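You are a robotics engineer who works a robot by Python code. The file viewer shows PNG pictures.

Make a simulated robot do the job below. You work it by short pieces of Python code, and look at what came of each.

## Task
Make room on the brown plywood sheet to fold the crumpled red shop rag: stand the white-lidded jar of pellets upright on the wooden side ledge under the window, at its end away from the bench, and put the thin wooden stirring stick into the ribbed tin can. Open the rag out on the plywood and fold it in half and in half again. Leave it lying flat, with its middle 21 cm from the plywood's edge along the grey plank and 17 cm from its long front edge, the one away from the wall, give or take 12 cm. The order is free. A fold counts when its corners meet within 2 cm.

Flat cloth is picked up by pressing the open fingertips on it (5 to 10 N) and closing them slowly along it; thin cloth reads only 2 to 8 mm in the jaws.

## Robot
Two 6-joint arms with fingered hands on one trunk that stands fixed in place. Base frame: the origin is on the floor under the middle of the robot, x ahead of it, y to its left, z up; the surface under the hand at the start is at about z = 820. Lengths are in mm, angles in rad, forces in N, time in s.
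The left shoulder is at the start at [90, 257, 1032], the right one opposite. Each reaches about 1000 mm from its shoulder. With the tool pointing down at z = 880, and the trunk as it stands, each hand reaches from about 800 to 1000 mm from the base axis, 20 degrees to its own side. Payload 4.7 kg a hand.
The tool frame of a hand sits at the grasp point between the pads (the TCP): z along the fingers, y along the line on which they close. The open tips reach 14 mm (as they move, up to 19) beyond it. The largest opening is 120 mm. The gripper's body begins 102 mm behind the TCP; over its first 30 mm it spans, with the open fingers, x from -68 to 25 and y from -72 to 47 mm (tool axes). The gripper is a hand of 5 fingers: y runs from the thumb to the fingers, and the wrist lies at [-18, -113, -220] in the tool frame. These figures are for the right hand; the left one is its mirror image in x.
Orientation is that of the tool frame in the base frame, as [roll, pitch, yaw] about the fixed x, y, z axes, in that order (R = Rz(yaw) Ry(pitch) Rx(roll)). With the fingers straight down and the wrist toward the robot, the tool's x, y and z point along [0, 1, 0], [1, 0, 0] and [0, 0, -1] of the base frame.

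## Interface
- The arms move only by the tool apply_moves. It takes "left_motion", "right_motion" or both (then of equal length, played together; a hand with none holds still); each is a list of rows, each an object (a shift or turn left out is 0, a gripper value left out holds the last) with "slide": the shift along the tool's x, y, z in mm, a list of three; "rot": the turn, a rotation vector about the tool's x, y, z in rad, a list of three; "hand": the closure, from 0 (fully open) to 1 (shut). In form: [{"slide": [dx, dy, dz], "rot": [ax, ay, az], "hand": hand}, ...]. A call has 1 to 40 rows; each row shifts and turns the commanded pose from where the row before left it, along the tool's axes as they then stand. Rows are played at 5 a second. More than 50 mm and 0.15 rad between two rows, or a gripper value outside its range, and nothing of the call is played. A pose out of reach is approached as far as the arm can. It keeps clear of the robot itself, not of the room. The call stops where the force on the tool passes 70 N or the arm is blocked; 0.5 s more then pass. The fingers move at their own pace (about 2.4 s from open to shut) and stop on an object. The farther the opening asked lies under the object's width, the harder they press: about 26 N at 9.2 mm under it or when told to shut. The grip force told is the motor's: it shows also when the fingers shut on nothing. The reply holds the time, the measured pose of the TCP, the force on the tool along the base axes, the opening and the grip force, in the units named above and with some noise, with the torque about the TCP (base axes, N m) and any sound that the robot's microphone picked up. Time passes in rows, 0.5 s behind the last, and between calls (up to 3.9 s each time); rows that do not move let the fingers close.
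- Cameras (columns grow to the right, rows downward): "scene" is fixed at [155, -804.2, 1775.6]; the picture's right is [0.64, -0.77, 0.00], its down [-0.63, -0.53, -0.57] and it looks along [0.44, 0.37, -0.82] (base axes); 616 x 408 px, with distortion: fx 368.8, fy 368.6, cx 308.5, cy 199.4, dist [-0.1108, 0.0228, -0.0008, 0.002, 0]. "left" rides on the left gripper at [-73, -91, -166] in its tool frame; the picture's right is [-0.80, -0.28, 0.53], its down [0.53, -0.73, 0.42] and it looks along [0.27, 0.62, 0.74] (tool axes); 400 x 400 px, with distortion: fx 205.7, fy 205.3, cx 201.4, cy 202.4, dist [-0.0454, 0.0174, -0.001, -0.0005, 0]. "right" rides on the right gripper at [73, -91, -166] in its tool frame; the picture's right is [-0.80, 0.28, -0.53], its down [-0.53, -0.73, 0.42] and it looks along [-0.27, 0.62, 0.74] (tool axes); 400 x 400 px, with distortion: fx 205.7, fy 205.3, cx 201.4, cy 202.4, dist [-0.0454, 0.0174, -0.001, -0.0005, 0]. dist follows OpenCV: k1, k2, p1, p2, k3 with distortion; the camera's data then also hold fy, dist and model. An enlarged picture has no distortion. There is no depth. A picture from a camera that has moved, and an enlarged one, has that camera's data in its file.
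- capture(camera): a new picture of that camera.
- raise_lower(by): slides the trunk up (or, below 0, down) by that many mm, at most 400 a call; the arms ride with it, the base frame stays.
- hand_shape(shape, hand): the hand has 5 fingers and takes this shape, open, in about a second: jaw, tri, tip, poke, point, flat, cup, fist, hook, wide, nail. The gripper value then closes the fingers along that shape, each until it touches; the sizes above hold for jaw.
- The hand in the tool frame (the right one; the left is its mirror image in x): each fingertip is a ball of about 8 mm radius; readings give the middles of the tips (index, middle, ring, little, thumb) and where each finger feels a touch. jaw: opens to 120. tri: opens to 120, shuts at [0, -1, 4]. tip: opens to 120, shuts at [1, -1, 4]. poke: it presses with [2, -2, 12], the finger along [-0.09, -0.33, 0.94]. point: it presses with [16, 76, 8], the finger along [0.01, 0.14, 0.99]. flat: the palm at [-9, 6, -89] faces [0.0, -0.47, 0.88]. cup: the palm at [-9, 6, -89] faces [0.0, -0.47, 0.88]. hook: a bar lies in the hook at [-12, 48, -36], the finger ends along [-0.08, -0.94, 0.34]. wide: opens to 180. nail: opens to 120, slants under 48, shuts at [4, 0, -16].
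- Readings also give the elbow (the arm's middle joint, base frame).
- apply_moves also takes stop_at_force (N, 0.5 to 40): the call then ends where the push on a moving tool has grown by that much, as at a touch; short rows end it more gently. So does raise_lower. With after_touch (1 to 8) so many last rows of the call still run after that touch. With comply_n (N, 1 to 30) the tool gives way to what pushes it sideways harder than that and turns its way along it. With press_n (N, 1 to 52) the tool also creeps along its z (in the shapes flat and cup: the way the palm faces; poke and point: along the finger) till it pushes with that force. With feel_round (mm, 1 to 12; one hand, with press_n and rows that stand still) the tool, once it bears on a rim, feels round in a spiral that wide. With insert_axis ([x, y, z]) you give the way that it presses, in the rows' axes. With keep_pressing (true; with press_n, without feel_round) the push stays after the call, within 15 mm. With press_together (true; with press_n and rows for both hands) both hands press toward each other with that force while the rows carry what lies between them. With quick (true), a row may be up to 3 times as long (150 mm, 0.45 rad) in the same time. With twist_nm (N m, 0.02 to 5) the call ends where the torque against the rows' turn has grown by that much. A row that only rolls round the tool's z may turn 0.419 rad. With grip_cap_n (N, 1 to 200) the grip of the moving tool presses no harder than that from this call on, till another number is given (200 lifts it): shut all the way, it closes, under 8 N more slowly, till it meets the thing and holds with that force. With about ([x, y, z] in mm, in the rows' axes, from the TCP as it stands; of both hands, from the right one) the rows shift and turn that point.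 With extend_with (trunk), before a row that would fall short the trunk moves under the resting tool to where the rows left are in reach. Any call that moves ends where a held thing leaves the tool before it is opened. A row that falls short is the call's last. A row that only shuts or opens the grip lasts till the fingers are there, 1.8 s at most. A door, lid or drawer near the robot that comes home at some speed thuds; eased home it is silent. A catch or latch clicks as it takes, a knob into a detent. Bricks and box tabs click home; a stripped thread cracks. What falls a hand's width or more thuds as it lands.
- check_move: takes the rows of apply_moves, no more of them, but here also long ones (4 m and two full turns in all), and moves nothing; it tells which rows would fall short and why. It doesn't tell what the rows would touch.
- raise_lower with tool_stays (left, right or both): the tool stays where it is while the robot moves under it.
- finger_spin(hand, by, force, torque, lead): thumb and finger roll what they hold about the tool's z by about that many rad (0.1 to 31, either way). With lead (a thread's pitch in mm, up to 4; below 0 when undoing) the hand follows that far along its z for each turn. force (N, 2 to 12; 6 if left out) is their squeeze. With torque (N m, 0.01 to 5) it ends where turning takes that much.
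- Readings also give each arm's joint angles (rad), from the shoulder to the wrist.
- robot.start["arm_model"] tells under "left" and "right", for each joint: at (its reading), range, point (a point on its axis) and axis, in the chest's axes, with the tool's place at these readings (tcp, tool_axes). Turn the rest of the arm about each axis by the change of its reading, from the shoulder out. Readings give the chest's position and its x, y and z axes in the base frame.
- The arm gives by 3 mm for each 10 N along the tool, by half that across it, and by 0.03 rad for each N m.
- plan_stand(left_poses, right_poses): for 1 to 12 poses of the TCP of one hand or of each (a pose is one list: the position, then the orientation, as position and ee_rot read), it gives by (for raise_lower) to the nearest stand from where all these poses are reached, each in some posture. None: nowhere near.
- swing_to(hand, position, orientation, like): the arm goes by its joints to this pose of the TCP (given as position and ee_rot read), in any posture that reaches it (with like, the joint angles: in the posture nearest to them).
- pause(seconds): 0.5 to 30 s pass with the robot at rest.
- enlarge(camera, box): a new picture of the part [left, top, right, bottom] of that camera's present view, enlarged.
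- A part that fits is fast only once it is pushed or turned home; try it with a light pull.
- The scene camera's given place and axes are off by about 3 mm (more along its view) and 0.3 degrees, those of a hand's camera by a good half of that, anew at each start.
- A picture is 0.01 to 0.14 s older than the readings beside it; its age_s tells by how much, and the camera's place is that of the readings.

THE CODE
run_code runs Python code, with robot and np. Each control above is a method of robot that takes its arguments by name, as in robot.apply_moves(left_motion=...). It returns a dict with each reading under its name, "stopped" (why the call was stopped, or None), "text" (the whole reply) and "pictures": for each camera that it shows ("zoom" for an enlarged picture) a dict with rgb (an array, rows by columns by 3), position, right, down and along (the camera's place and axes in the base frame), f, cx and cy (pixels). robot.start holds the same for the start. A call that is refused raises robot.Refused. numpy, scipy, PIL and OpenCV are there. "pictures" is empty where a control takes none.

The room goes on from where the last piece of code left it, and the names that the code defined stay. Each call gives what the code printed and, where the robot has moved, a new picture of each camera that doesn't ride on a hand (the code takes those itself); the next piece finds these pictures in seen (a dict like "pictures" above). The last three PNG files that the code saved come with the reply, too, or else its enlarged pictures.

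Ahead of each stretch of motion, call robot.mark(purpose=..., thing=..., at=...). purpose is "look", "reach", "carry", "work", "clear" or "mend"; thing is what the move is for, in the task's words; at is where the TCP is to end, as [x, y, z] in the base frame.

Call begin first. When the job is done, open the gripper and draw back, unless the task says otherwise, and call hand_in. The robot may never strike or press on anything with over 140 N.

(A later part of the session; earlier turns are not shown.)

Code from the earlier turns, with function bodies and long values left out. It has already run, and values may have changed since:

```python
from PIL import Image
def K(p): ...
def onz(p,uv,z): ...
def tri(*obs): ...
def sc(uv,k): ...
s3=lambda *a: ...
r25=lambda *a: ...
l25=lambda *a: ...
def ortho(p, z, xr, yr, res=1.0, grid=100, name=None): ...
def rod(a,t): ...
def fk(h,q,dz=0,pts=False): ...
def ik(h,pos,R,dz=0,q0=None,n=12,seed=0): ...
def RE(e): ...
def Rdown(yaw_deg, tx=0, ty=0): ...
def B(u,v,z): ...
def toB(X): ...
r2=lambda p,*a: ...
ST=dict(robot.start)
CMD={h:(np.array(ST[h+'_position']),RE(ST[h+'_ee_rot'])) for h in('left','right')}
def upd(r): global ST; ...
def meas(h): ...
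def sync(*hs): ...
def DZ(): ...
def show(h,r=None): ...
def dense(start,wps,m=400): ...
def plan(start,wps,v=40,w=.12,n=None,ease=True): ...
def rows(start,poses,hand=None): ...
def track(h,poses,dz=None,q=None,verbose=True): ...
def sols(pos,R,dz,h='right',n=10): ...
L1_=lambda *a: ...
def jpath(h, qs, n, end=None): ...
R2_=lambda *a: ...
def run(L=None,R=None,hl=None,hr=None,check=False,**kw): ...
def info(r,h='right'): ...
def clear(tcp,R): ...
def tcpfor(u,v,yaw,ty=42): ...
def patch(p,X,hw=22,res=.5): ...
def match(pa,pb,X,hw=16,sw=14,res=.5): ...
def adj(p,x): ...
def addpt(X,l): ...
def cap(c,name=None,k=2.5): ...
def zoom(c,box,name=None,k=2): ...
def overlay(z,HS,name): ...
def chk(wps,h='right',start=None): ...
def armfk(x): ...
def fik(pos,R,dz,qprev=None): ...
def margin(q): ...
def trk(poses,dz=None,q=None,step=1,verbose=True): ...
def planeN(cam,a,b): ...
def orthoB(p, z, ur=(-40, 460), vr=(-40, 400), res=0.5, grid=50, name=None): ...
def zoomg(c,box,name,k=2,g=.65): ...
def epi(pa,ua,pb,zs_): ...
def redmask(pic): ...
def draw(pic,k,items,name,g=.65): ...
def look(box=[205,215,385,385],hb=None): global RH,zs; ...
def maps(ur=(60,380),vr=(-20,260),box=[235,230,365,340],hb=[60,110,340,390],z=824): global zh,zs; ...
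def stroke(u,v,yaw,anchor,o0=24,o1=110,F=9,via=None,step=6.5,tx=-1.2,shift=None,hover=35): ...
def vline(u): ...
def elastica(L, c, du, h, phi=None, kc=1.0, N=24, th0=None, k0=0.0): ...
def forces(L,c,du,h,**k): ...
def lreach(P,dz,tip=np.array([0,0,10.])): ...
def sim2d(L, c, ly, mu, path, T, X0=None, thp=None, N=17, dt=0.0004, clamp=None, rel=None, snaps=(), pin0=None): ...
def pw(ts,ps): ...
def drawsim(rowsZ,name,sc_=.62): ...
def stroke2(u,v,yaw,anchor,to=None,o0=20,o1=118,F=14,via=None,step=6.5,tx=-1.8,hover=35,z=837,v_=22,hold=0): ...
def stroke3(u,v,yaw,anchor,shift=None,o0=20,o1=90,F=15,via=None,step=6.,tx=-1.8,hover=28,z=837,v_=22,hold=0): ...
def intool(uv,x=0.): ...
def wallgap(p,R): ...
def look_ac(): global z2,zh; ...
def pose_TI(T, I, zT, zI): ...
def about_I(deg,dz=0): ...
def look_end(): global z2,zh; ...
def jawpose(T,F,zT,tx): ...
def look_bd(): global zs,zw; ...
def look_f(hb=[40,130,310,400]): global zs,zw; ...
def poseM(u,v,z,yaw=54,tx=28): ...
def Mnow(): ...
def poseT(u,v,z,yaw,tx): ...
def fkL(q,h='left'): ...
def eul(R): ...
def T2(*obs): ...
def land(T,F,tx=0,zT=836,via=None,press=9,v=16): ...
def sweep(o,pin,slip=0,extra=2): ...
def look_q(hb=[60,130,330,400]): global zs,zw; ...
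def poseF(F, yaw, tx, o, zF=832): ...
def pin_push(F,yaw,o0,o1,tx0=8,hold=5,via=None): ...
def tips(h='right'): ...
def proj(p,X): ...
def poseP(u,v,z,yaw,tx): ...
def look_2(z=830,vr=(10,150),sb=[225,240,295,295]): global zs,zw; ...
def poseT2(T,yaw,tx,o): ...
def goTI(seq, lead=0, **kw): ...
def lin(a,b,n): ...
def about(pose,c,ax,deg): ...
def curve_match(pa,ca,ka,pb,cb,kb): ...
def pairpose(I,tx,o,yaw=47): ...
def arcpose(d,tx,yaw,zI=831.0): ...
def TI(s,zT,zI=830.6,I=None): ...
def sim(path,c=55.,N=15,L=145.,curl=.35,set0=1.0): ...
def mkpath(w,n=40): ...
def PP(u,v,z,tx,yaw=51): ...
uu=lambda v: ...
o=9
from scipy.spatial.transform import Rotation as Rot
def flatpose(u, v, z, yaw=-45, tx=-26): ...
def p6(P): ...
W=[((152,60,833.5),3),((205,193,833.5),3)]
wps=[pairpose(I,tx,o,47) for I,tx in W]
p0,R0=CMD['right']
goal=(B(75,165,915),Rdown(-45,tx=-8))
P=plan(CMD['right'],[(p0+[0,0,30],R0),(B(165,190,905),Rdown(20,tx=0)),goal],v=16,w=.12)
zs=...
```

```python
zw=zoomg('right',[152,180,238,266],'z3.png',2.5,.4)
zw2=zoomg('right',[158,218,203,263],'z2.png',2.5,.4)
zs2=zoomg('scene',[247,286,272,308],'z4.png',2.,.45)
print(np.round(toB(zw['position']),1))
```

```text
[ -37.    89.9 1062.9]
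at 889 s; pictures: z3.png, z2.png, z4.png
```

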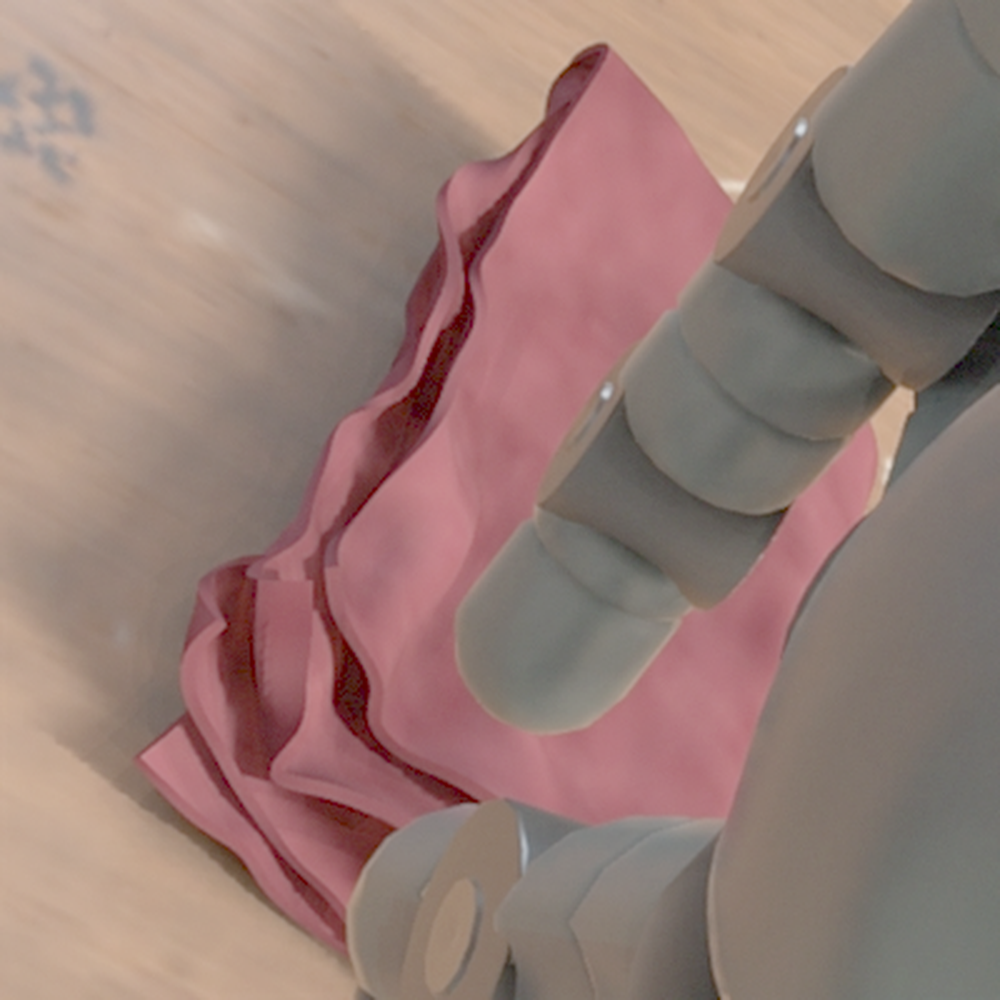

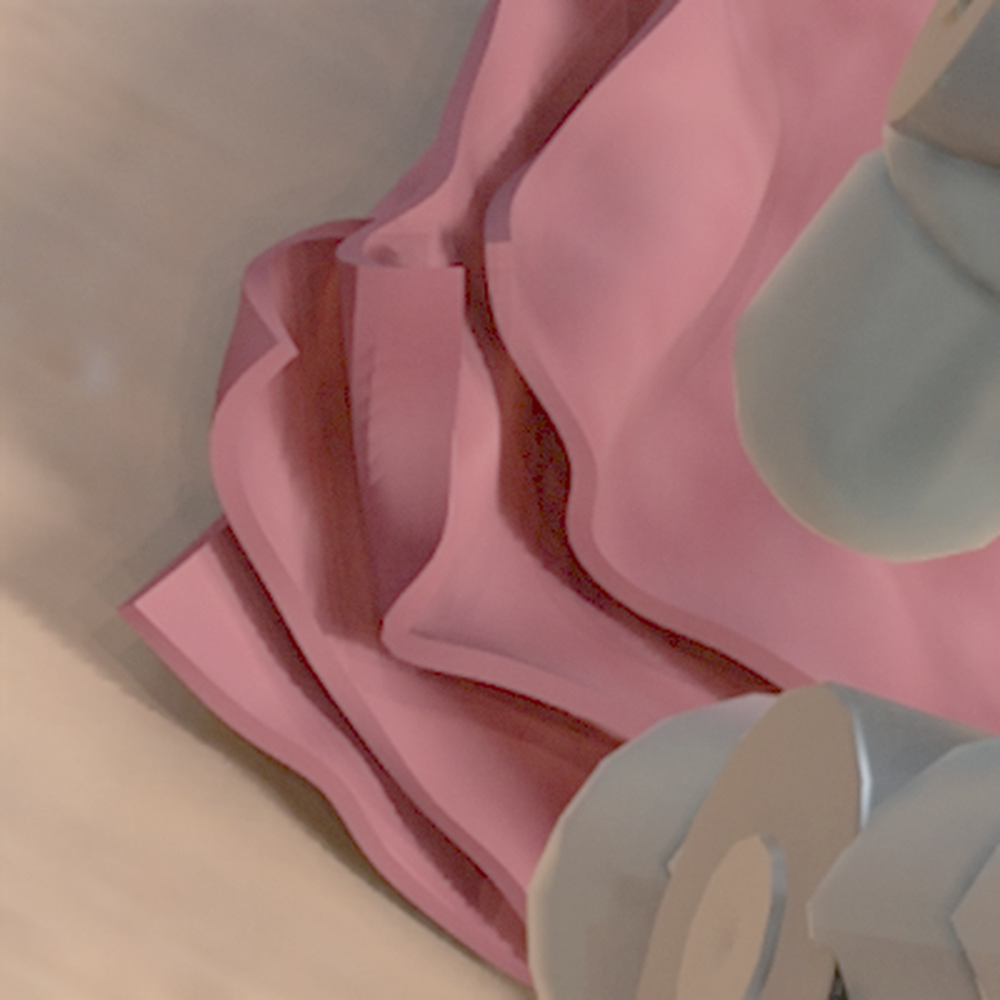

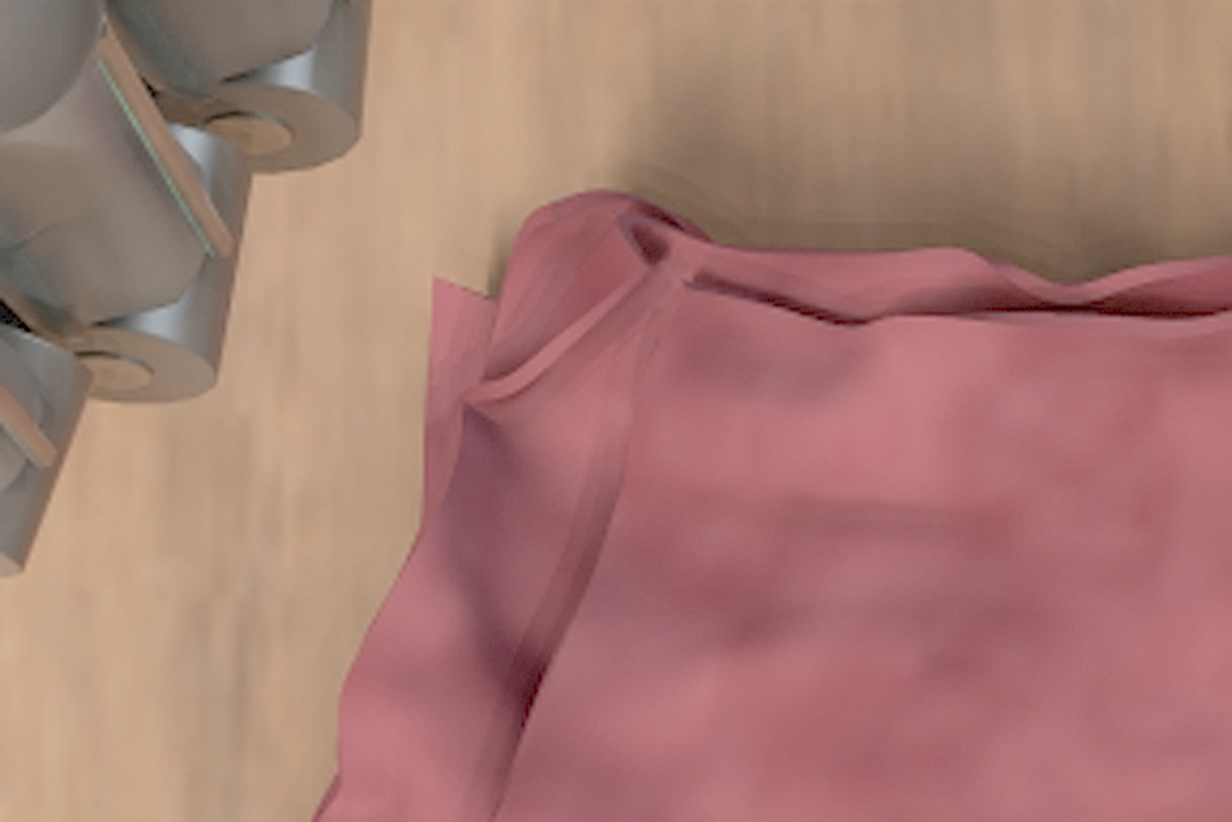

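```python
print('D',T2((zw2,(120,607),2.5),(zs2,(435,278),2)))
print('A',T2((zw2,(463,266),2.5),(zs2,(660,265),2)))
print('Atop',T2((zw2,(340,252),2.5),(zs2,(622,220),2)))
print('C',T2((zw2,(497,242),2.5),(zs2,(688,278),2)))
print('Akink',T2((zw2,(385,640),2.5),(zs2,(468,402),2)))
print('Bcurl',T2((zw2,(212,450),2.5),(zs2,(535,215),2)),T2((zw2,(296,352),2.5),(zs2,(600,205),2)))
print('HR',T2((zw,(605,45),2.5),(zs,(978,117),2)))
print('Abump',T2((zw,(445,195),2.5),(zs,(805,103),2)))
print('hloop',[np.round(toB(onz(zs,np.array((938,622))/2,z)),1) for z in (828,835)],'loopC',np.round(toB(onz(zs,np.array((250,576))/2,830)),1),'loopA',np.round(toB(onz(zs,np.array((183,505))/2,830)),1))
```

```text
D (array([107.7, 153.8, 831.6]), [0.3, 0.3])
A (array([130.6, 161.1, 847.6]), [0.1, 0.1])
Atop (array([127.4, 154.7, 845.6]), [0.9, 0.9])
C (array([133.3, 162.6, 847.8]), [0.0, 0.0])
Akink (array([111.5, 168.4, 836.8]), [0.2, 0.2])
Bcurl (array([117.1, 152.4, 838.4]), [1.3, 1.3]) (array([123.6, 153.8, 842.4]), [1.5, 1.5])
HR (array([230.3, 170.6, 860.7]), [0.1, 0.1])
Abump (array([200.5, 160.1, 846.3]), [0.4, 0.4])
hloop [array([217.5, 245. , 828. ]), array([217.5, 247.1, 835. ])] loopC [102.8 227.8 830. ] loopA [ 91.5 214.9 830. ]
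at 889 s; pictures: none, as the robot has not moved
```

```python
D0=np.array([107.7,153.8]);e1=np.array([.988,.156]);e2=np.array([-.156,.988])
RF=lambda a,b:D0+a*e1+b*e2
Tp=RF(15,58)
p,R,o=pose_TI(Tp,RF(-13,9.5),834.3,831.0);print(o,np.round(toB(p),1))
P=plan(CMD['right'],[(B(88,178,900),Rdown(20,tx=0)),(p+[0,0,35],R),(p+[0,0,6],R)],v=14,w=.13)+[(p+[0,0,2],R),(p,R)];print(len(P))
if run(R=P,hr=1-o/120,check=True):
    robot.mark(purpose='mend',thing='red shop rag',at=[float(x) for x in p])
    r=run(R=P,hr=1-o/120,grip_cap_n=200);info(r);print(np.round(tips()[[0,4]],1))
    zw=zoomg('right',[130,170,270,310],'z3.png',2.5,.45)
    zw2=zoomg('right',[180,190,240,250],'z2.png',2.5,.4)
    zs=zoomg('scene',[243,283,308,335],'z1.png',2.,.6)
```

```text
38.112791768009544 [103.3 186.2 836.4]
22
every row is in reach
EXTRA {'right_touch': [[3.8, 29.7, 15.3], None, None, None, None], "right joints allow a turn about the tool's z of": [3.142, -1.222]}
right pos [ 307.6 -475.3  836.5] B [103.87 186.46 836.5 ] cmd-meas [-0.22  0.54 -0.1 ] rot err 0.005 F [0.2, -0.5, 7.6] open 37.3 grip 0.0 q [-0.35, 0.77, 0.0, 1.77, 1.32, -1.16, -1.29] dz 440 stopped None
['right_ft_torque: [-0.13, 0.06, 0.01]', 'right_fingertips: [[0.3, 26.9, 5.4], [-10.2, -4.3, -56.1], [-28.7, -8.1, -65.6], [-44.5, -9.8, -72.3], [0.0, -29.1, 4.2]]', 'right_touch: [[3.8, 29.7, 15.3], -, -, -, -]']
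[[ 94.1 161.8 829.5]
 [114.4 213.8 834.1]]
at 894 s; pictures: scene, z3.png, z2.png, z1.png
```

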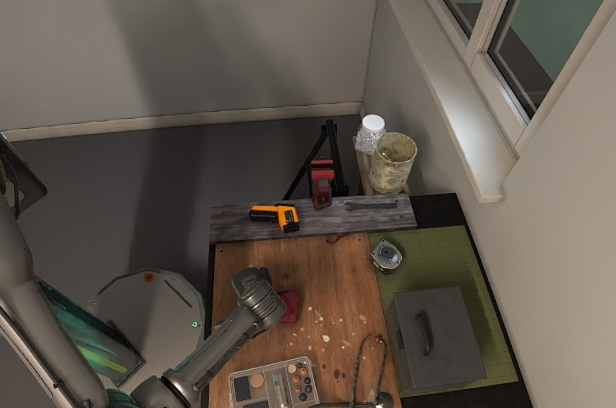

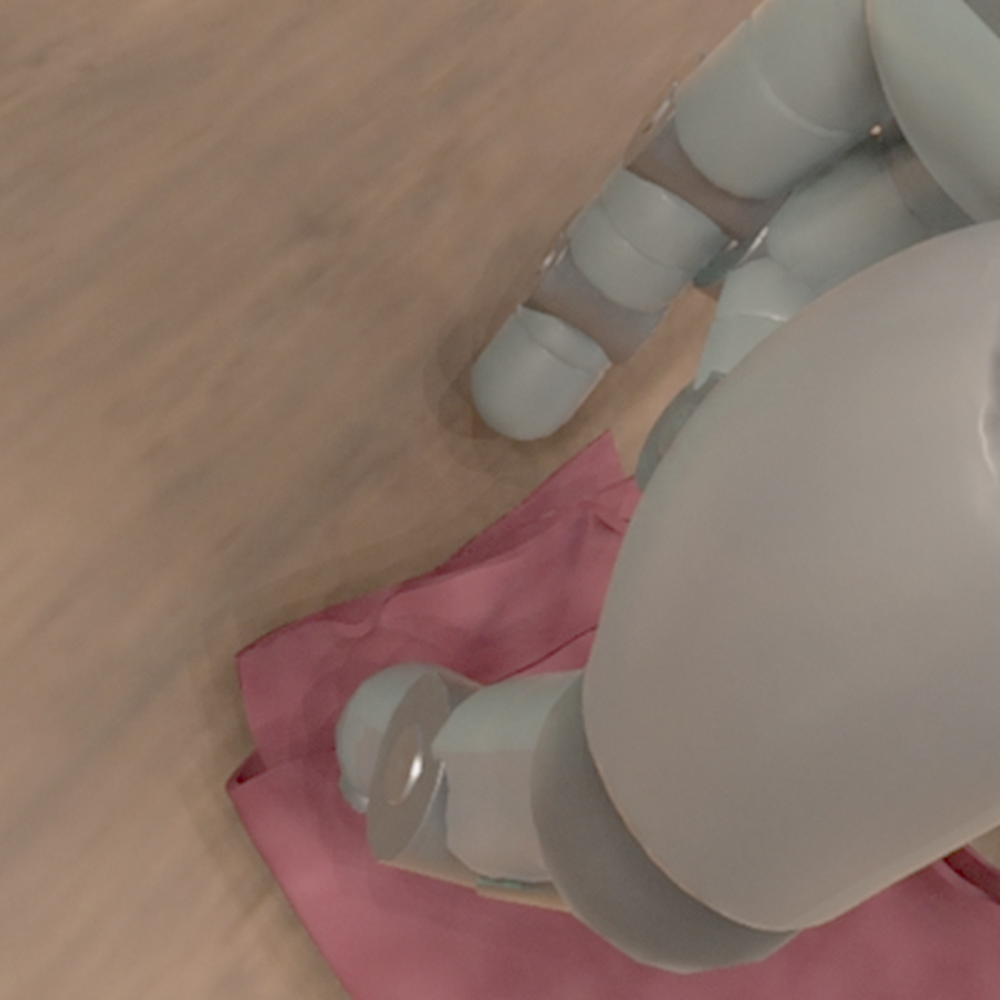

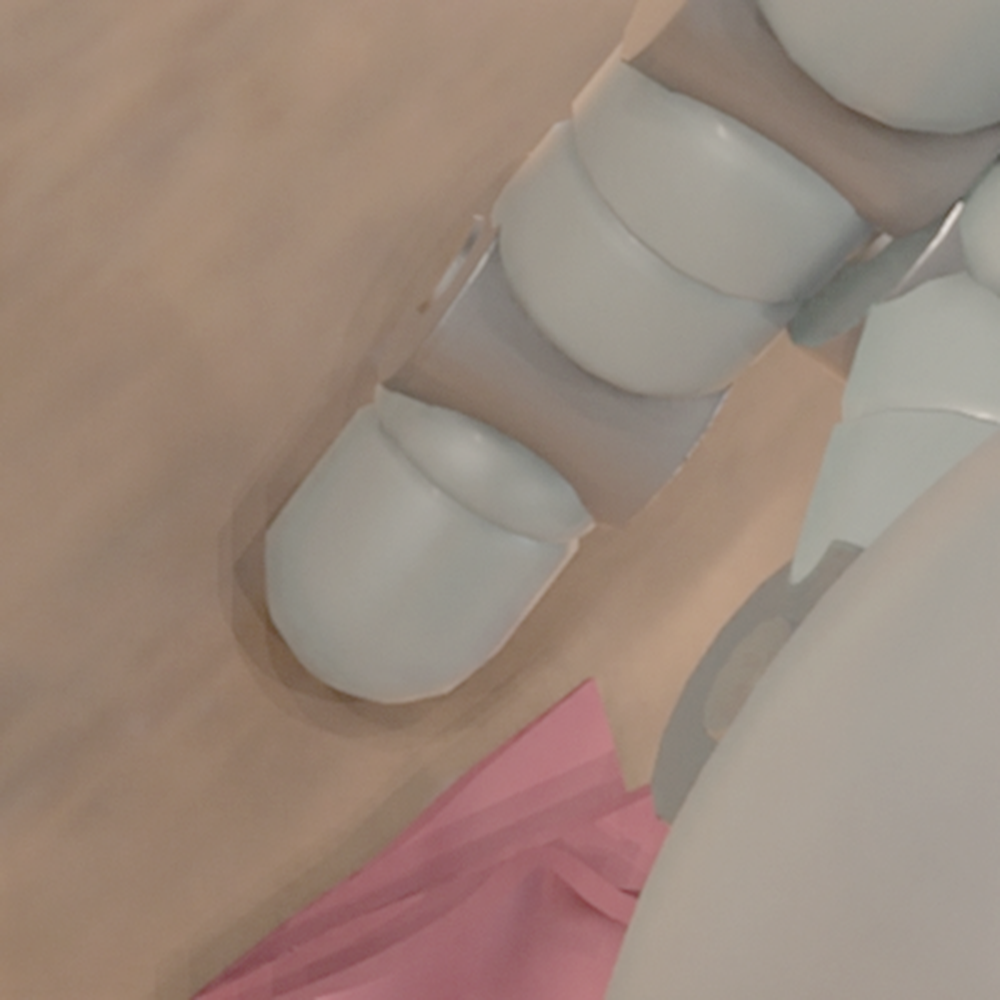

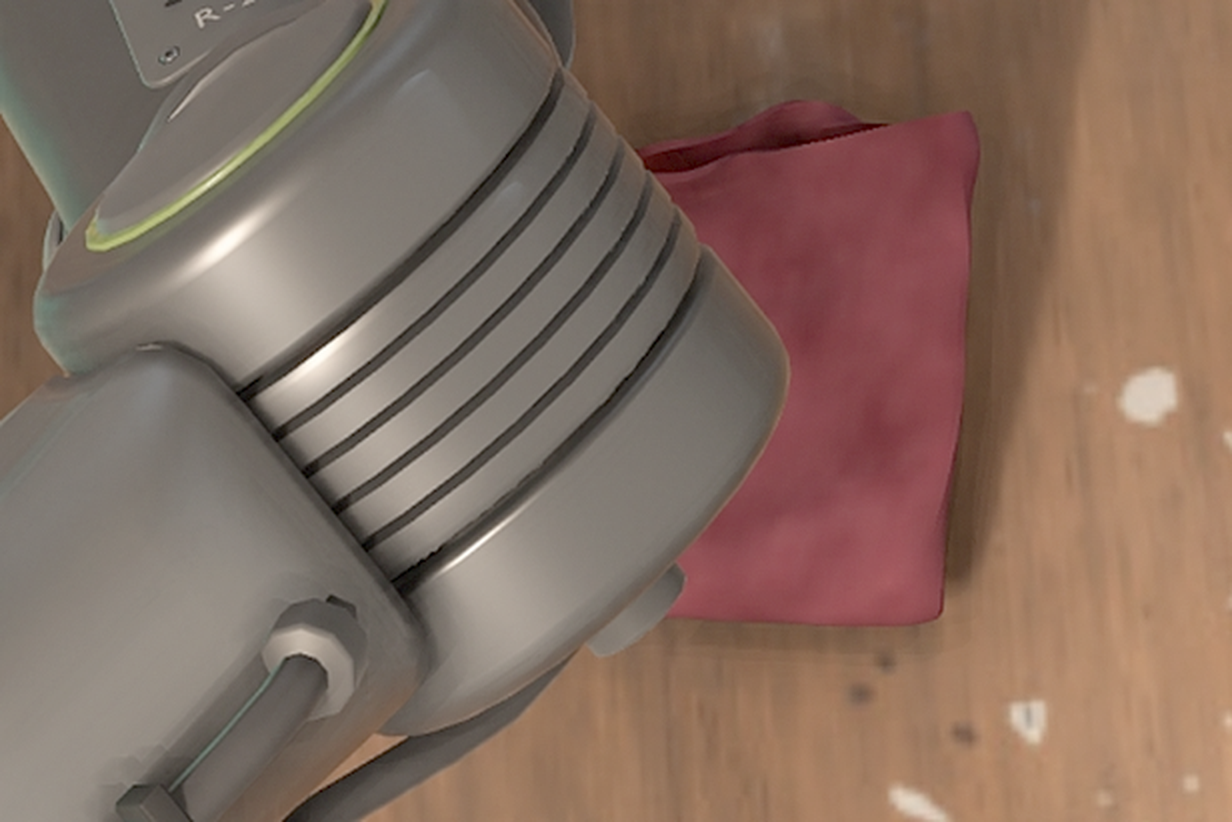

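```python
toRF=lambda X:np.round([(X[:2]-D0)@e1,(X[:2]-D0)@e2,X[2]],1)
for nm,uv in [('D',(594,678)),('e1',(450,790)),('e2',(330,890)),('Bedge',(628,792)),('Akink',(555,868))]:
    print(nm,[toRF(toB(onz(zw2,np.array(uv)/2.5,z))) for z in (826,831,836)])
t=tips();print(toRF(t[0]),toRF(t[4]))
```

```text
D [array([  1.6,  -3.1, 826. ]), array([  1. ,   0.8, 831. ]), array([  0.3,   4.8, 836. ])]
e1 [array([  1.8,  11.8, 826. ]), array([  1.1,  15.3, 831. ]), array([  0.4,  18.8, 836. ])]
e2 [array([  2.2,  23.6, 826. ]), array([  1.5,  26.8, 831. ]), array([  0.8,  30. , 836. ])]
Bedge [array([  9. ,  -0.4, 826. ]), array([  8.2,   3.5, 831. ]), array([  7.3,   7.4, 836. ])]
Akink [array([  9.9,   8.1, 826. ]), array([  9. ,  11.7, 831. ]), array([  8.1,  15.3, 836. ])]
[-12.2  10.  829.5] [ 16.   58.2 834.1]
at 894 s; pictures: none, as the robot has not moved
```

```python
t=tips();Tc=t[4][:2].copy();rr=np.linalg.norm(t[0]-t[4])
def sw(lat,z,zT=833.2):
    rh=np.sqrt(rr**2-(z-zT)**2);a=lat-(Tc-D0)@e1
    I=Tc+a*e1-np.sqrt(rh**2-a**2)*e2
    return ((Tc[0],Tc[1],zT),(I[0],I[1],z))
seq=[sw(*s) for s in [(-10,830.6),(-7.5,830.6),(-5.5,831.2),(-3.5,833),(-1,835.5),(1.5,837.8),(3.5,839.3)]]
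P,H=goTI(seq);print(np.round(H,1))
r=run(R=P,hr=1-o/120);info(r);t=tips();print(toRF(t[0]),toRF(t[4]))
zw=zoomg('right',[130,170,270,310],'z3.png',2.5,.45)
zw2=zoomg('right',[180,190,240,250],'z2.png',2.5,.4)
zs=zoomg('scene',[243,283,308,335],'z1.png',2.,.6)
```

```text
[38. 38. 38. 38. 38. 38. 38.]
EXTRA {"right joints allow a turn about the tool's z of": [2.967, -1.745]}
right pos [ 315.5 -481.1  841.6] B [113.56 184.98 841.6 ] cmd-meas [-1.07  0.44 -0.48] rot err 0.007 F [-2.1, -0.8, 6.8] open 33.5 grip 0.9 q [-0.44, 0.81, 0.0, 1.73, 1.56, -0.87, -1.27] dz 440 stopped None
['right_ft_torque: [-0.16, 0.16, -0.01]', 'right_fingertips: [[0.6, 23.2, 4.4], [-9.7, -4.7, -59.1], [-29.2, -7.3, -67.7], [-42.9, -9.5, -75.6], [0.4, -26.2, 3.2]]']
[  4.9   7.  840.1] [ 15.9  55.  835.2]
at 896 s; pictures: scene, z3.png, z2.png, z1.png
```

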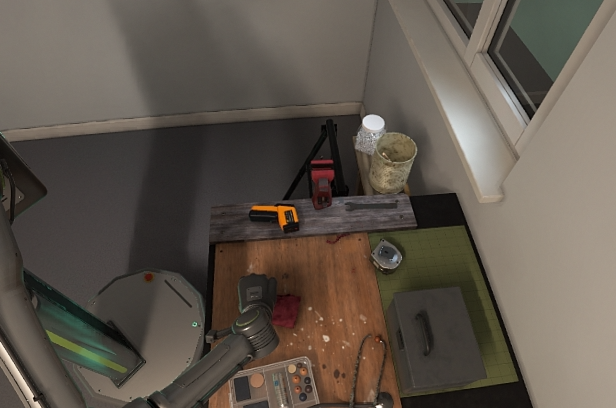

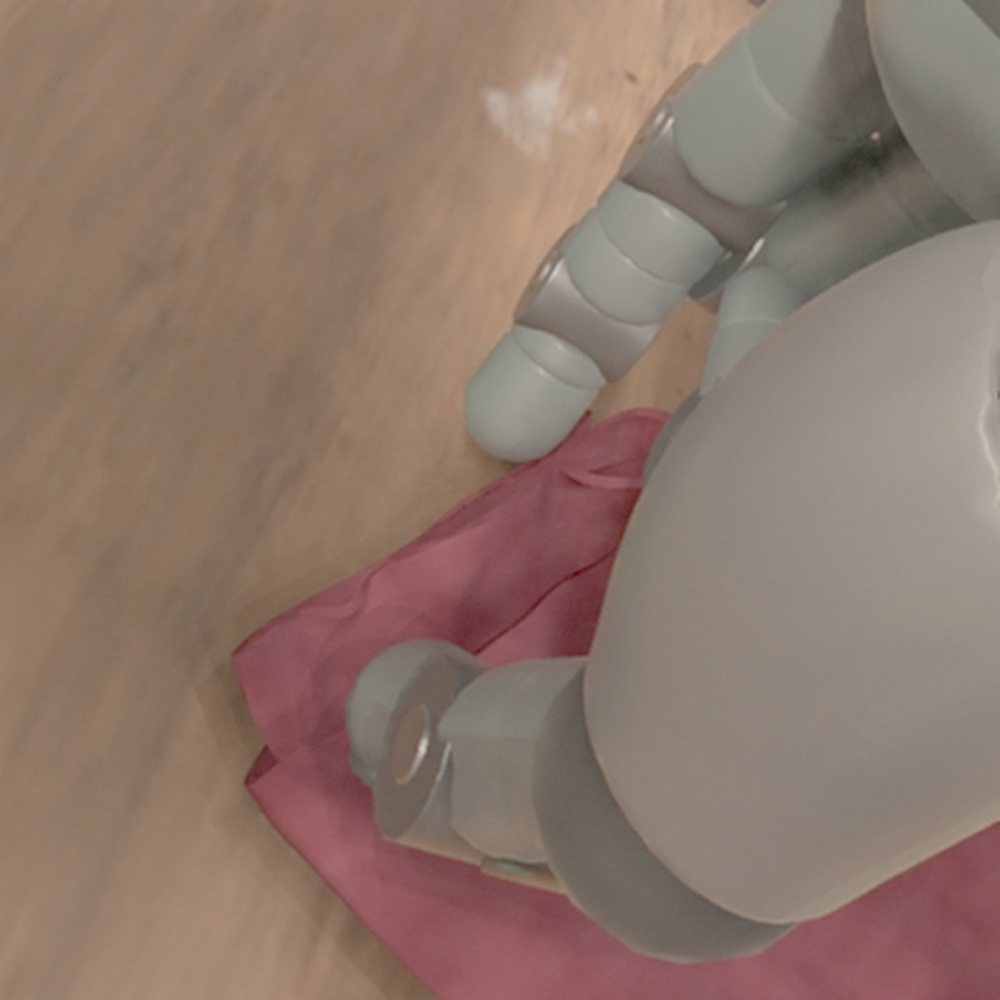

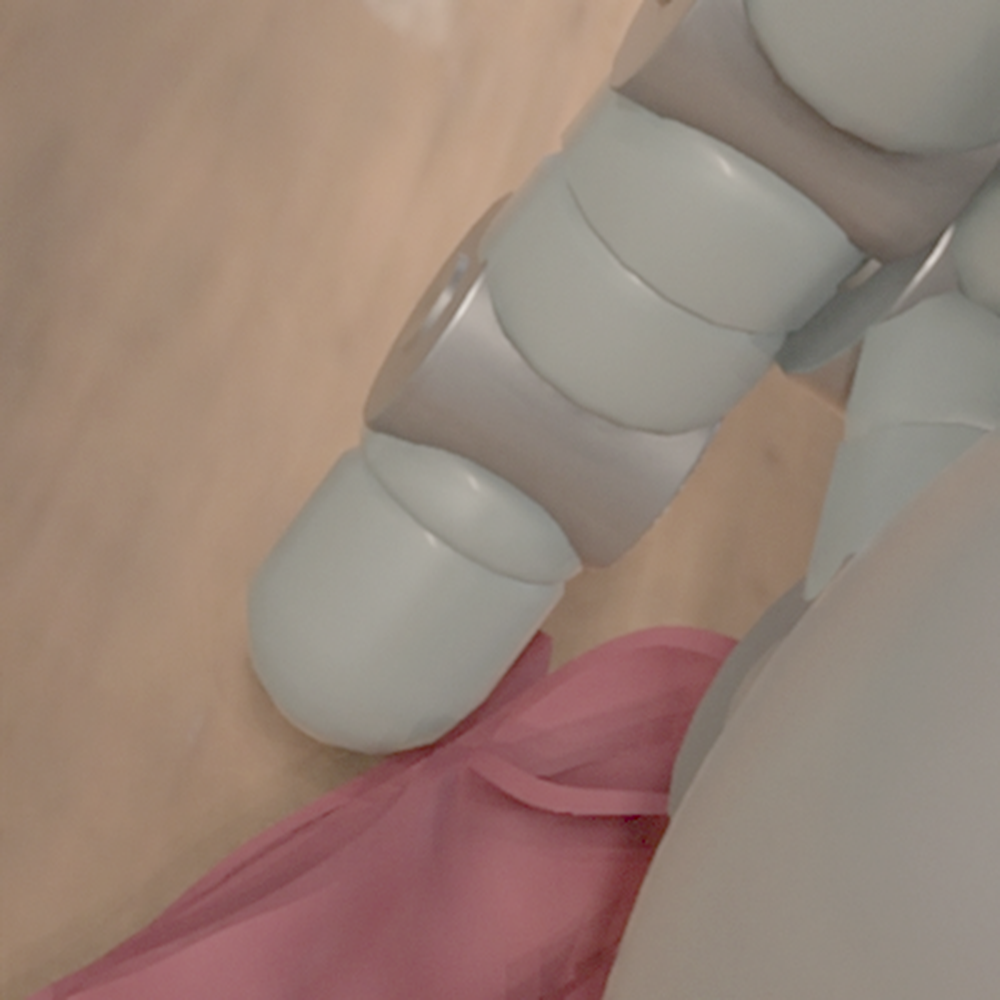

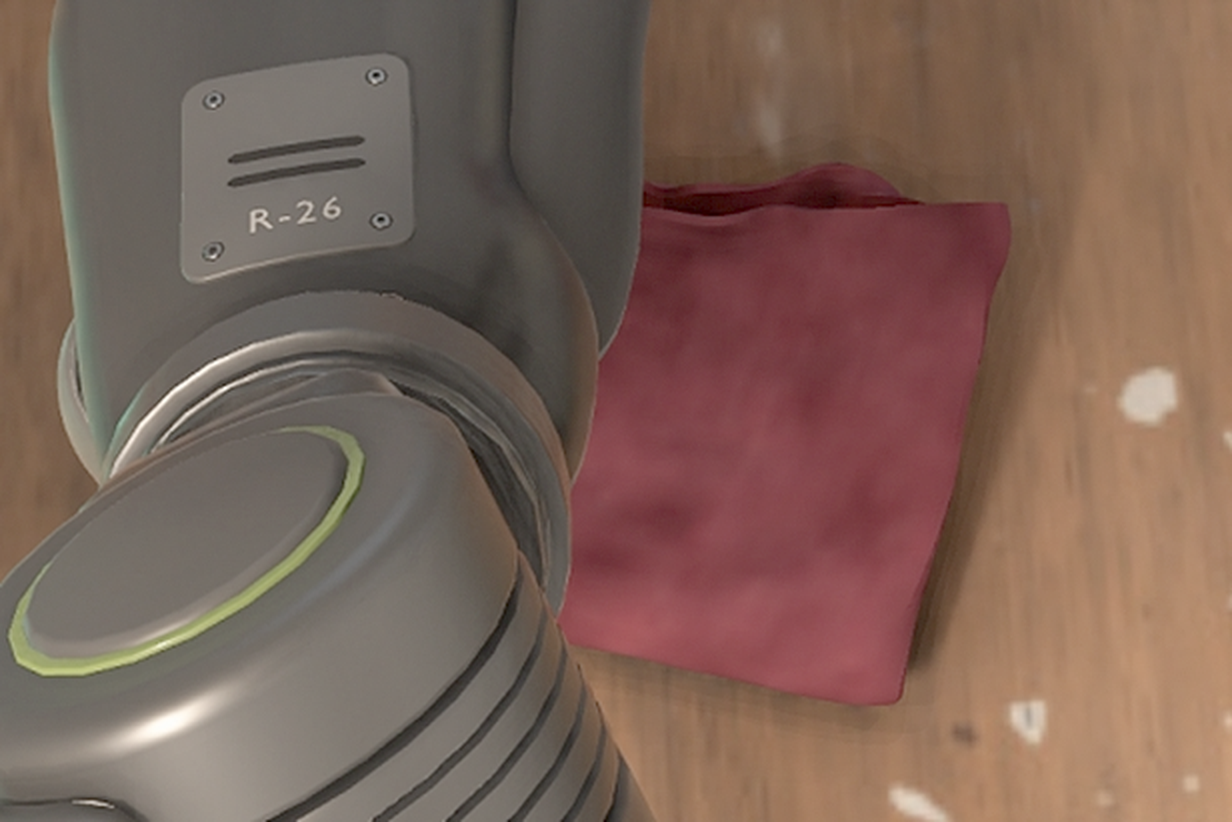

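```python
print(toRF(toB(zw2['position'])))
for nm,uv in [('D',(545,632)),('edge',(380,765)),('edge2',(230,858)),('Bcurl',(660,628)),('Akink',(470,768))]:
    print(nm,[toRF(toB(onz(zw2,np.array(uv)/2.5,z))) for z in (826,831,836,841)])
zw3=zoomg('right',[195,215,228,248],'z2.png',2.5,.35)
```

```text
[-38.1 156.2 995.1]
D [array([ 18.5, -15.4, 826. ]), array([ 16.8, -10.3, 831. ]), array([ 15.2,  -5.2, 836. ]), array([ 13.5,  -0.1, 841. ])]
edge [array([ 12.7,   4.7, 826. ]), array([ 11.2,   9.2, 831. ]), array([  9.7,  13.6, 836. ]), array([  8.2,  18.1, 841. ])]
edge2 [array([  7.1,  19.1, 826. ]), array([  5.8,  23.2, 831. ]), array([  4.4,  27.2, 836. ]), array([  3.1,  31.3, 841. ])]
Bcurl [array([ 26.2, -23.8, 826. ]), array([ 24.3, -18.4, 831. ]), array([ 22.4, -13.1, 836. ]), array([ 20.5,  -7.8, 841. ])]
Akink [array([ 18.4,  -0.6, 826. ]), array([ 16.7,   4.1, 831. ]), array([ 15.1,   8.7, 836. ]), array([ 13.4,  13.3, 841. ])]
at 896 s; pictures: z2.png
```

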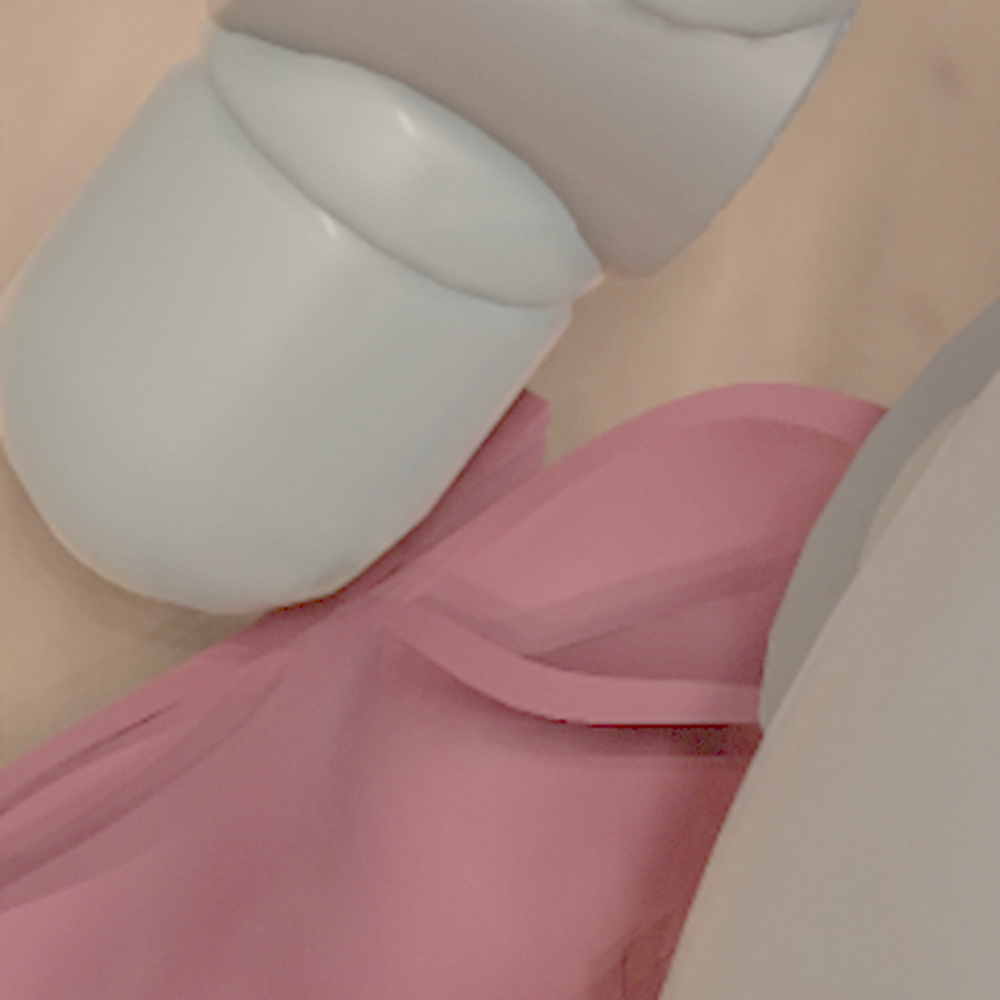

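```python
sync('right');p0,R0=CMD['right']
a=np.radians(17);f1=np.array([np.cos(a),np.sin(a)]);f2=np.array([-np.sin(a),np.cos(a)]);D1=RF(9,-.5)
p,R,o=pose_TI(D1+18*f1+14*f2,D1-12*f1+6*f2,835.5,830.5);print(o,np.round(toB(p),1))
P=plan(CMD['right'],[(p0+[0,0,22],R0),(p+[0,0,32],R)],v=10,w=.13);print(len(P))
if run(R=P,hr=1-o/120,check=True):
    H=[1-38/120]*3+[1-o/120]*(len(P)-3)
    r=run(R=P,hr=H,grip_cap_n=200);info(r);print(np.round(tips()[[0,4]],1))
    zw=zoomg('right',[110,170,270,330],'z3.png',2.5,.45)
    zs=zoomg('scene',[243,283,308,335],'z1.png',2.,.6)
```

```text
13.4483703870328 [115.6 164.2 836.6]
12
every row is in reach
EXTRA {"right joints allow a turn about the tool's z of": [3.84, -0.524]}
right pos [ 331.3 -468.6  864.7] B [115.89 164.97 864.7 ] cmd-meas [0.36 0.79 3.92] rot err 0.014 F [0.1, -0.2, -0.9] open 9.9 grip 0.1 q [-0.16, 0.73, 0.0, 1.79, 1.21, -1.64, -1.68] dz 440 stopped None
['right_ft_torque: [-0.03, 0.0, 0.02]', 'right_fingertips: [[1.3, 14.2, 5.3], [-9.7, -3.9, -56.2], [-29.4, -8.1, -65.4], [-44.2, -9.8, -73.6], [-0.1, -15.6, 4.1]]']
[[104.  159.  857.4]
 [129.5 173.4 862.9]]
at 899 s; pictures: scene, z3.png, z1.png
```

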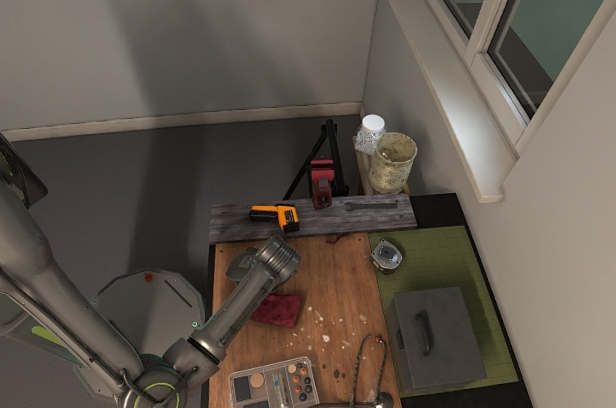

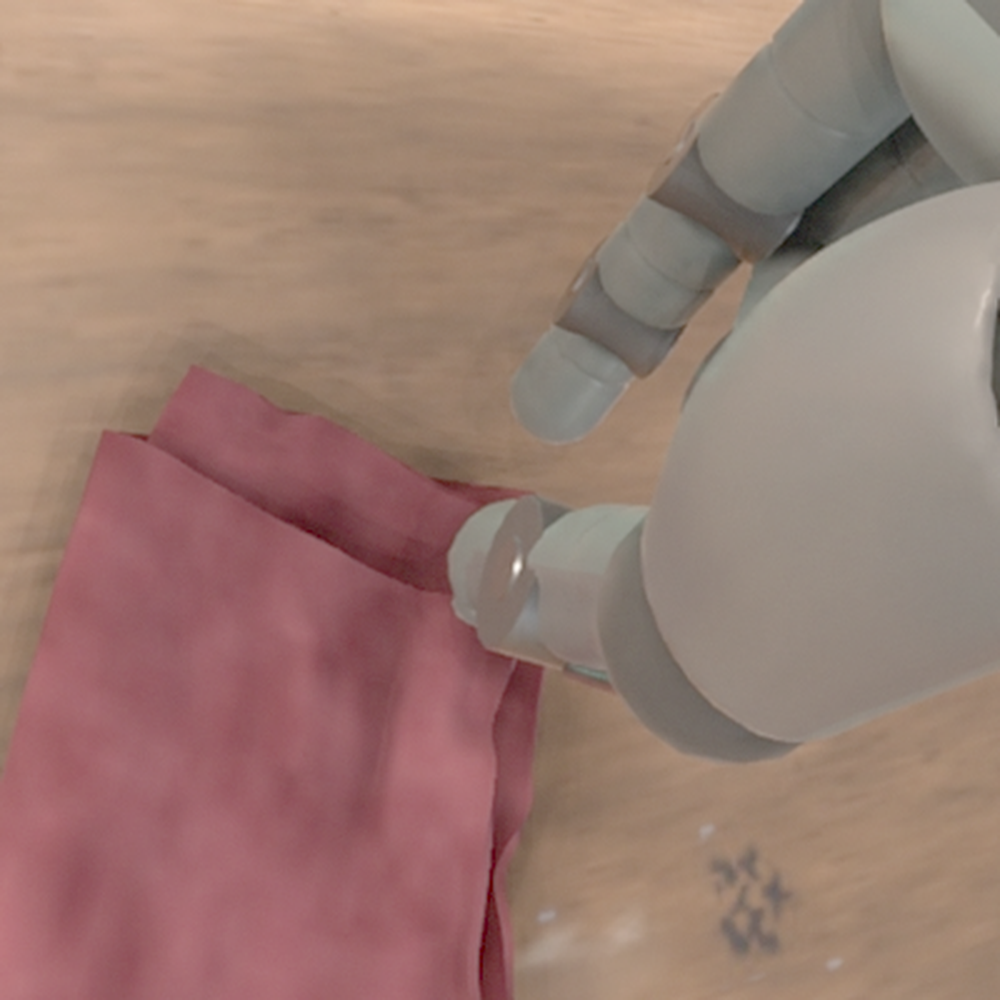

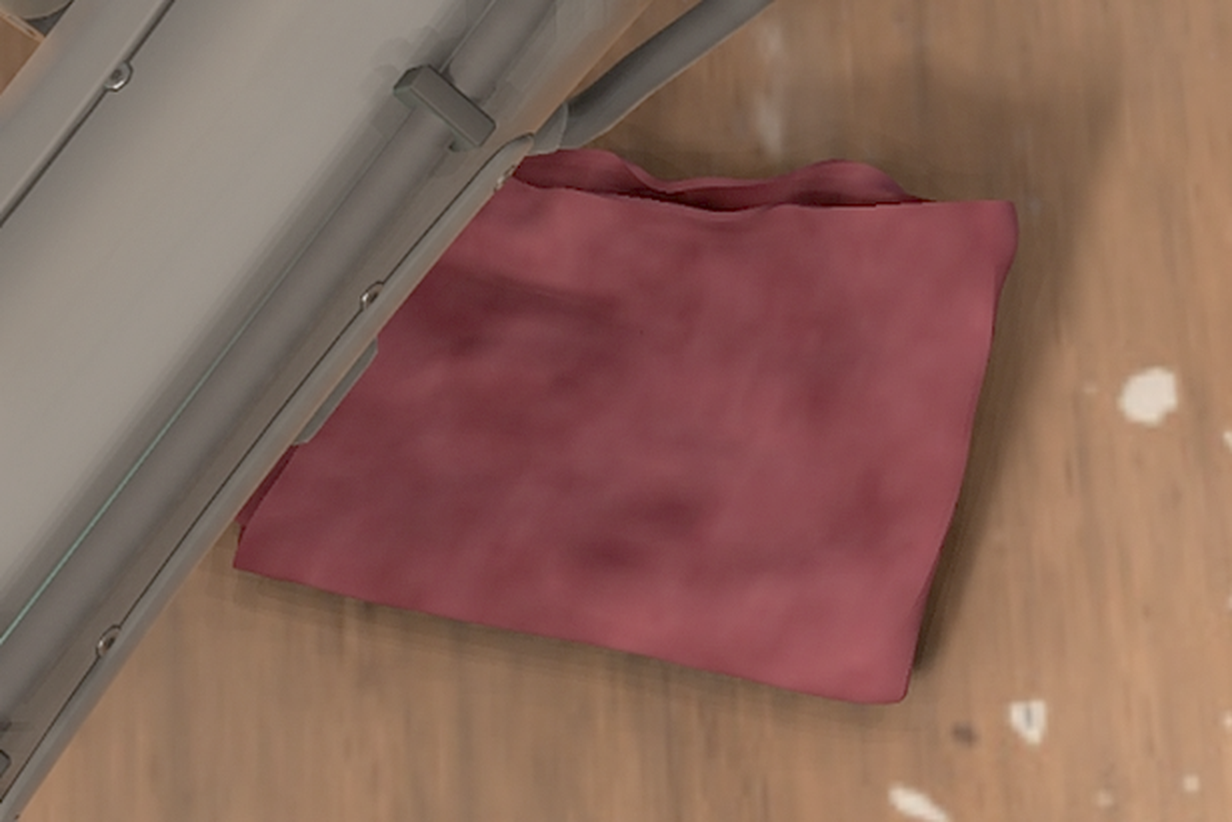

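```python
def sb(uv,z): return toB(onz(zs,np.array(uv)/2,z))[:2]
A0=np.array([sb((250,576),830),sb((938,622),832),sb((978,117),860)]);A1=np.array([sb((233,566),830),sb((903,698),832),sb((1015,203),860)])
def rigid(A0,A1):
    c0,c1=A0.mean(0),A1.mean(0);Hh=(A0-c0).T@(A1-c1);th=np.arctan2(Hh[0,1]-Hh[1,0],Hh[0,0]+Hh[1,1])
    Rm=np.array([[np.cos(th),-np.sin(th)],[np.sin(th),np.cos(th)]]);return (lambda X:(np.array(X)-c0)@Rm.T+c1),np.degrees(th)
fT,th=rigid(A0,A1);print(th,np.round(fT(A0)-A1,1))
K={'D':(107.7,153.8),'B':(123.6,153.8),'A':(130.6,161.1),'C':(133.3,162.6),'Akink':(111.5,168.4),'Bcurl':(117.1,152.4)}
for k,v in K.items(): print(k,np.round(fT(v),1))
print(np.round(toB(zw['position']),1))
for nm,uv in [('Dedge',(525,492)),('Dedge2',(435,478)),('Cside',(448,593)),('Cend',(515,660))]:
    print(nm,[np.round(toB(onz(zw,np.array(uv)/2.5,z)),1) for z in (826,831,840)])
```

```text
7.786901487849871 [[ 0.4 -0.6]
 [ 0.6  1. ]
 [-1.  -0.4]]
D [115.2 152.6]
B [131.  154.8]
A [136.9 162.9]
C [139.4 164.8]
Akink [117.  167.6]
Bcurl [124.7 152.5]
[ 132.7  262.8 1043.1]
Traceback (most recent call last):
  File "code317", line 11, in <module>
    print(nm,[np.round(toB(onz(zw,np.array(uv)/2.5,z)),1) for z in (826,831,840)])
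                           ~~~^^^^^^^^^^^^^^^^^^^^^^^
  File "code2", line 12, in onz
    o,v=ray(p,uv); return o+v*(z-o[2])/v[2]
        ~~~^^^^^^
  File "code2", line 8, in ray
    x=cv2.undistortPointsIter(np.array([[uv]],float),K(p),d,None,None,(3,100,1e-9))[0,0]
                                                     ~^^^
TypeError: 'dict' object is not callable
at 899 s; pictures: none, as the robot has not moved
```

```python
KP={k:fT(v) for k,v in K.items()}
def K(p): return np.array([[p['f'],0,p['cx']],[0,p.get('fy',p['f']),p['cy']],[0,0,1.]])
for nm,uv in [('Dedge',(525,492)),('Dedge2',(435,478)),('Cside',(448,593)),('Cend',(515,660))]:
    print(nm,[np.round(toB(onz(zw,np.array(uv)/2.5,z)),1) for z in (826,831,840)])
print(np.round(sb((233,566),830),1))
```

```text
Dedge [array([117.5, 150.9, 826. ]), array([117.8, 153.5, 831. ]), array([118.4, 158.1, 840. ])]
Dedge2 [array([113.4, 168.9, 826. ]), array([113.8, 171.1, 831. ]), array([114.6, 175. , 840. ])]
Cside [array([133.7, 168.6, 826. ]), array([133.7, 170.8, 831. ]), array([133.6, 174.7, 840. ])]
Cend [array([146.8, 156.8, 826. ]), array([146.5, 159.3, 831. ]), array([145.9, 163.7, 840. ])]
[ 99.9 225.9]
at 899 s; pictures: none, as the robot has not moved
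```

```python
D0=np.array([117.,152.]);a=np.radians(16.8);e1=np.array([np.cos(a),np.sin(a)]);e2=np.array([-np.sin(a),np.cos(a)])
t=tips();sp=np.linalg.norm(t[0]-t[4]);print(sp)
Tq=RF(18,13);dI=RF(-11,6.5)-Tq;dI/=np.linalg.norm(dI);rh=np.sqrt(sp**2-5**2);Iq=Tq+dI*rh
seq=[((*Tq,835.3+dz),(*Iq,830.6+dz)) for dz in (22,14,8,4,1.5,0)]
P,H=goTI(seq)
r=run(R=P,hr=1-o/120);info(r);t=tips();print(toRF(t[0]),toRF(t[4]))
zw=zoomg('right',[160,210,240,290],'z3.png',2.5,.4)
```

```text
29.856992480824317
EXTRA {"right joints allow a turn about the tool's z of": [3.84, -0.524]}
right pos [ 334.9 -466.6  840.2] B [117.03 161.01 840.2 ] cmd-meas [-0.23 -0.06 -2.66] rot err 0.008 F [0.6, 0.4, 0.1] open 9.8 grip 0.1 q [-0.14, 0.68, 0.0, 1.7, 1.19, -1.63, -1.75] dz 440 stopped None
['right_ft_torque: [-0.03, -0.01, 0.01]', 'right_fingertips: [[1.3, 14.2, 5.3], [-9.7, -3.9, -56.2], [-29.4, -8.1, -65.4], [-44.2, -9.8, -73.6], [-0.1, -15.6, 4.1]]']
[-10.7   6.3 833.2] [ 18.1  12.8 838. ]
at 900 s; pictures: scene, z3.png
```

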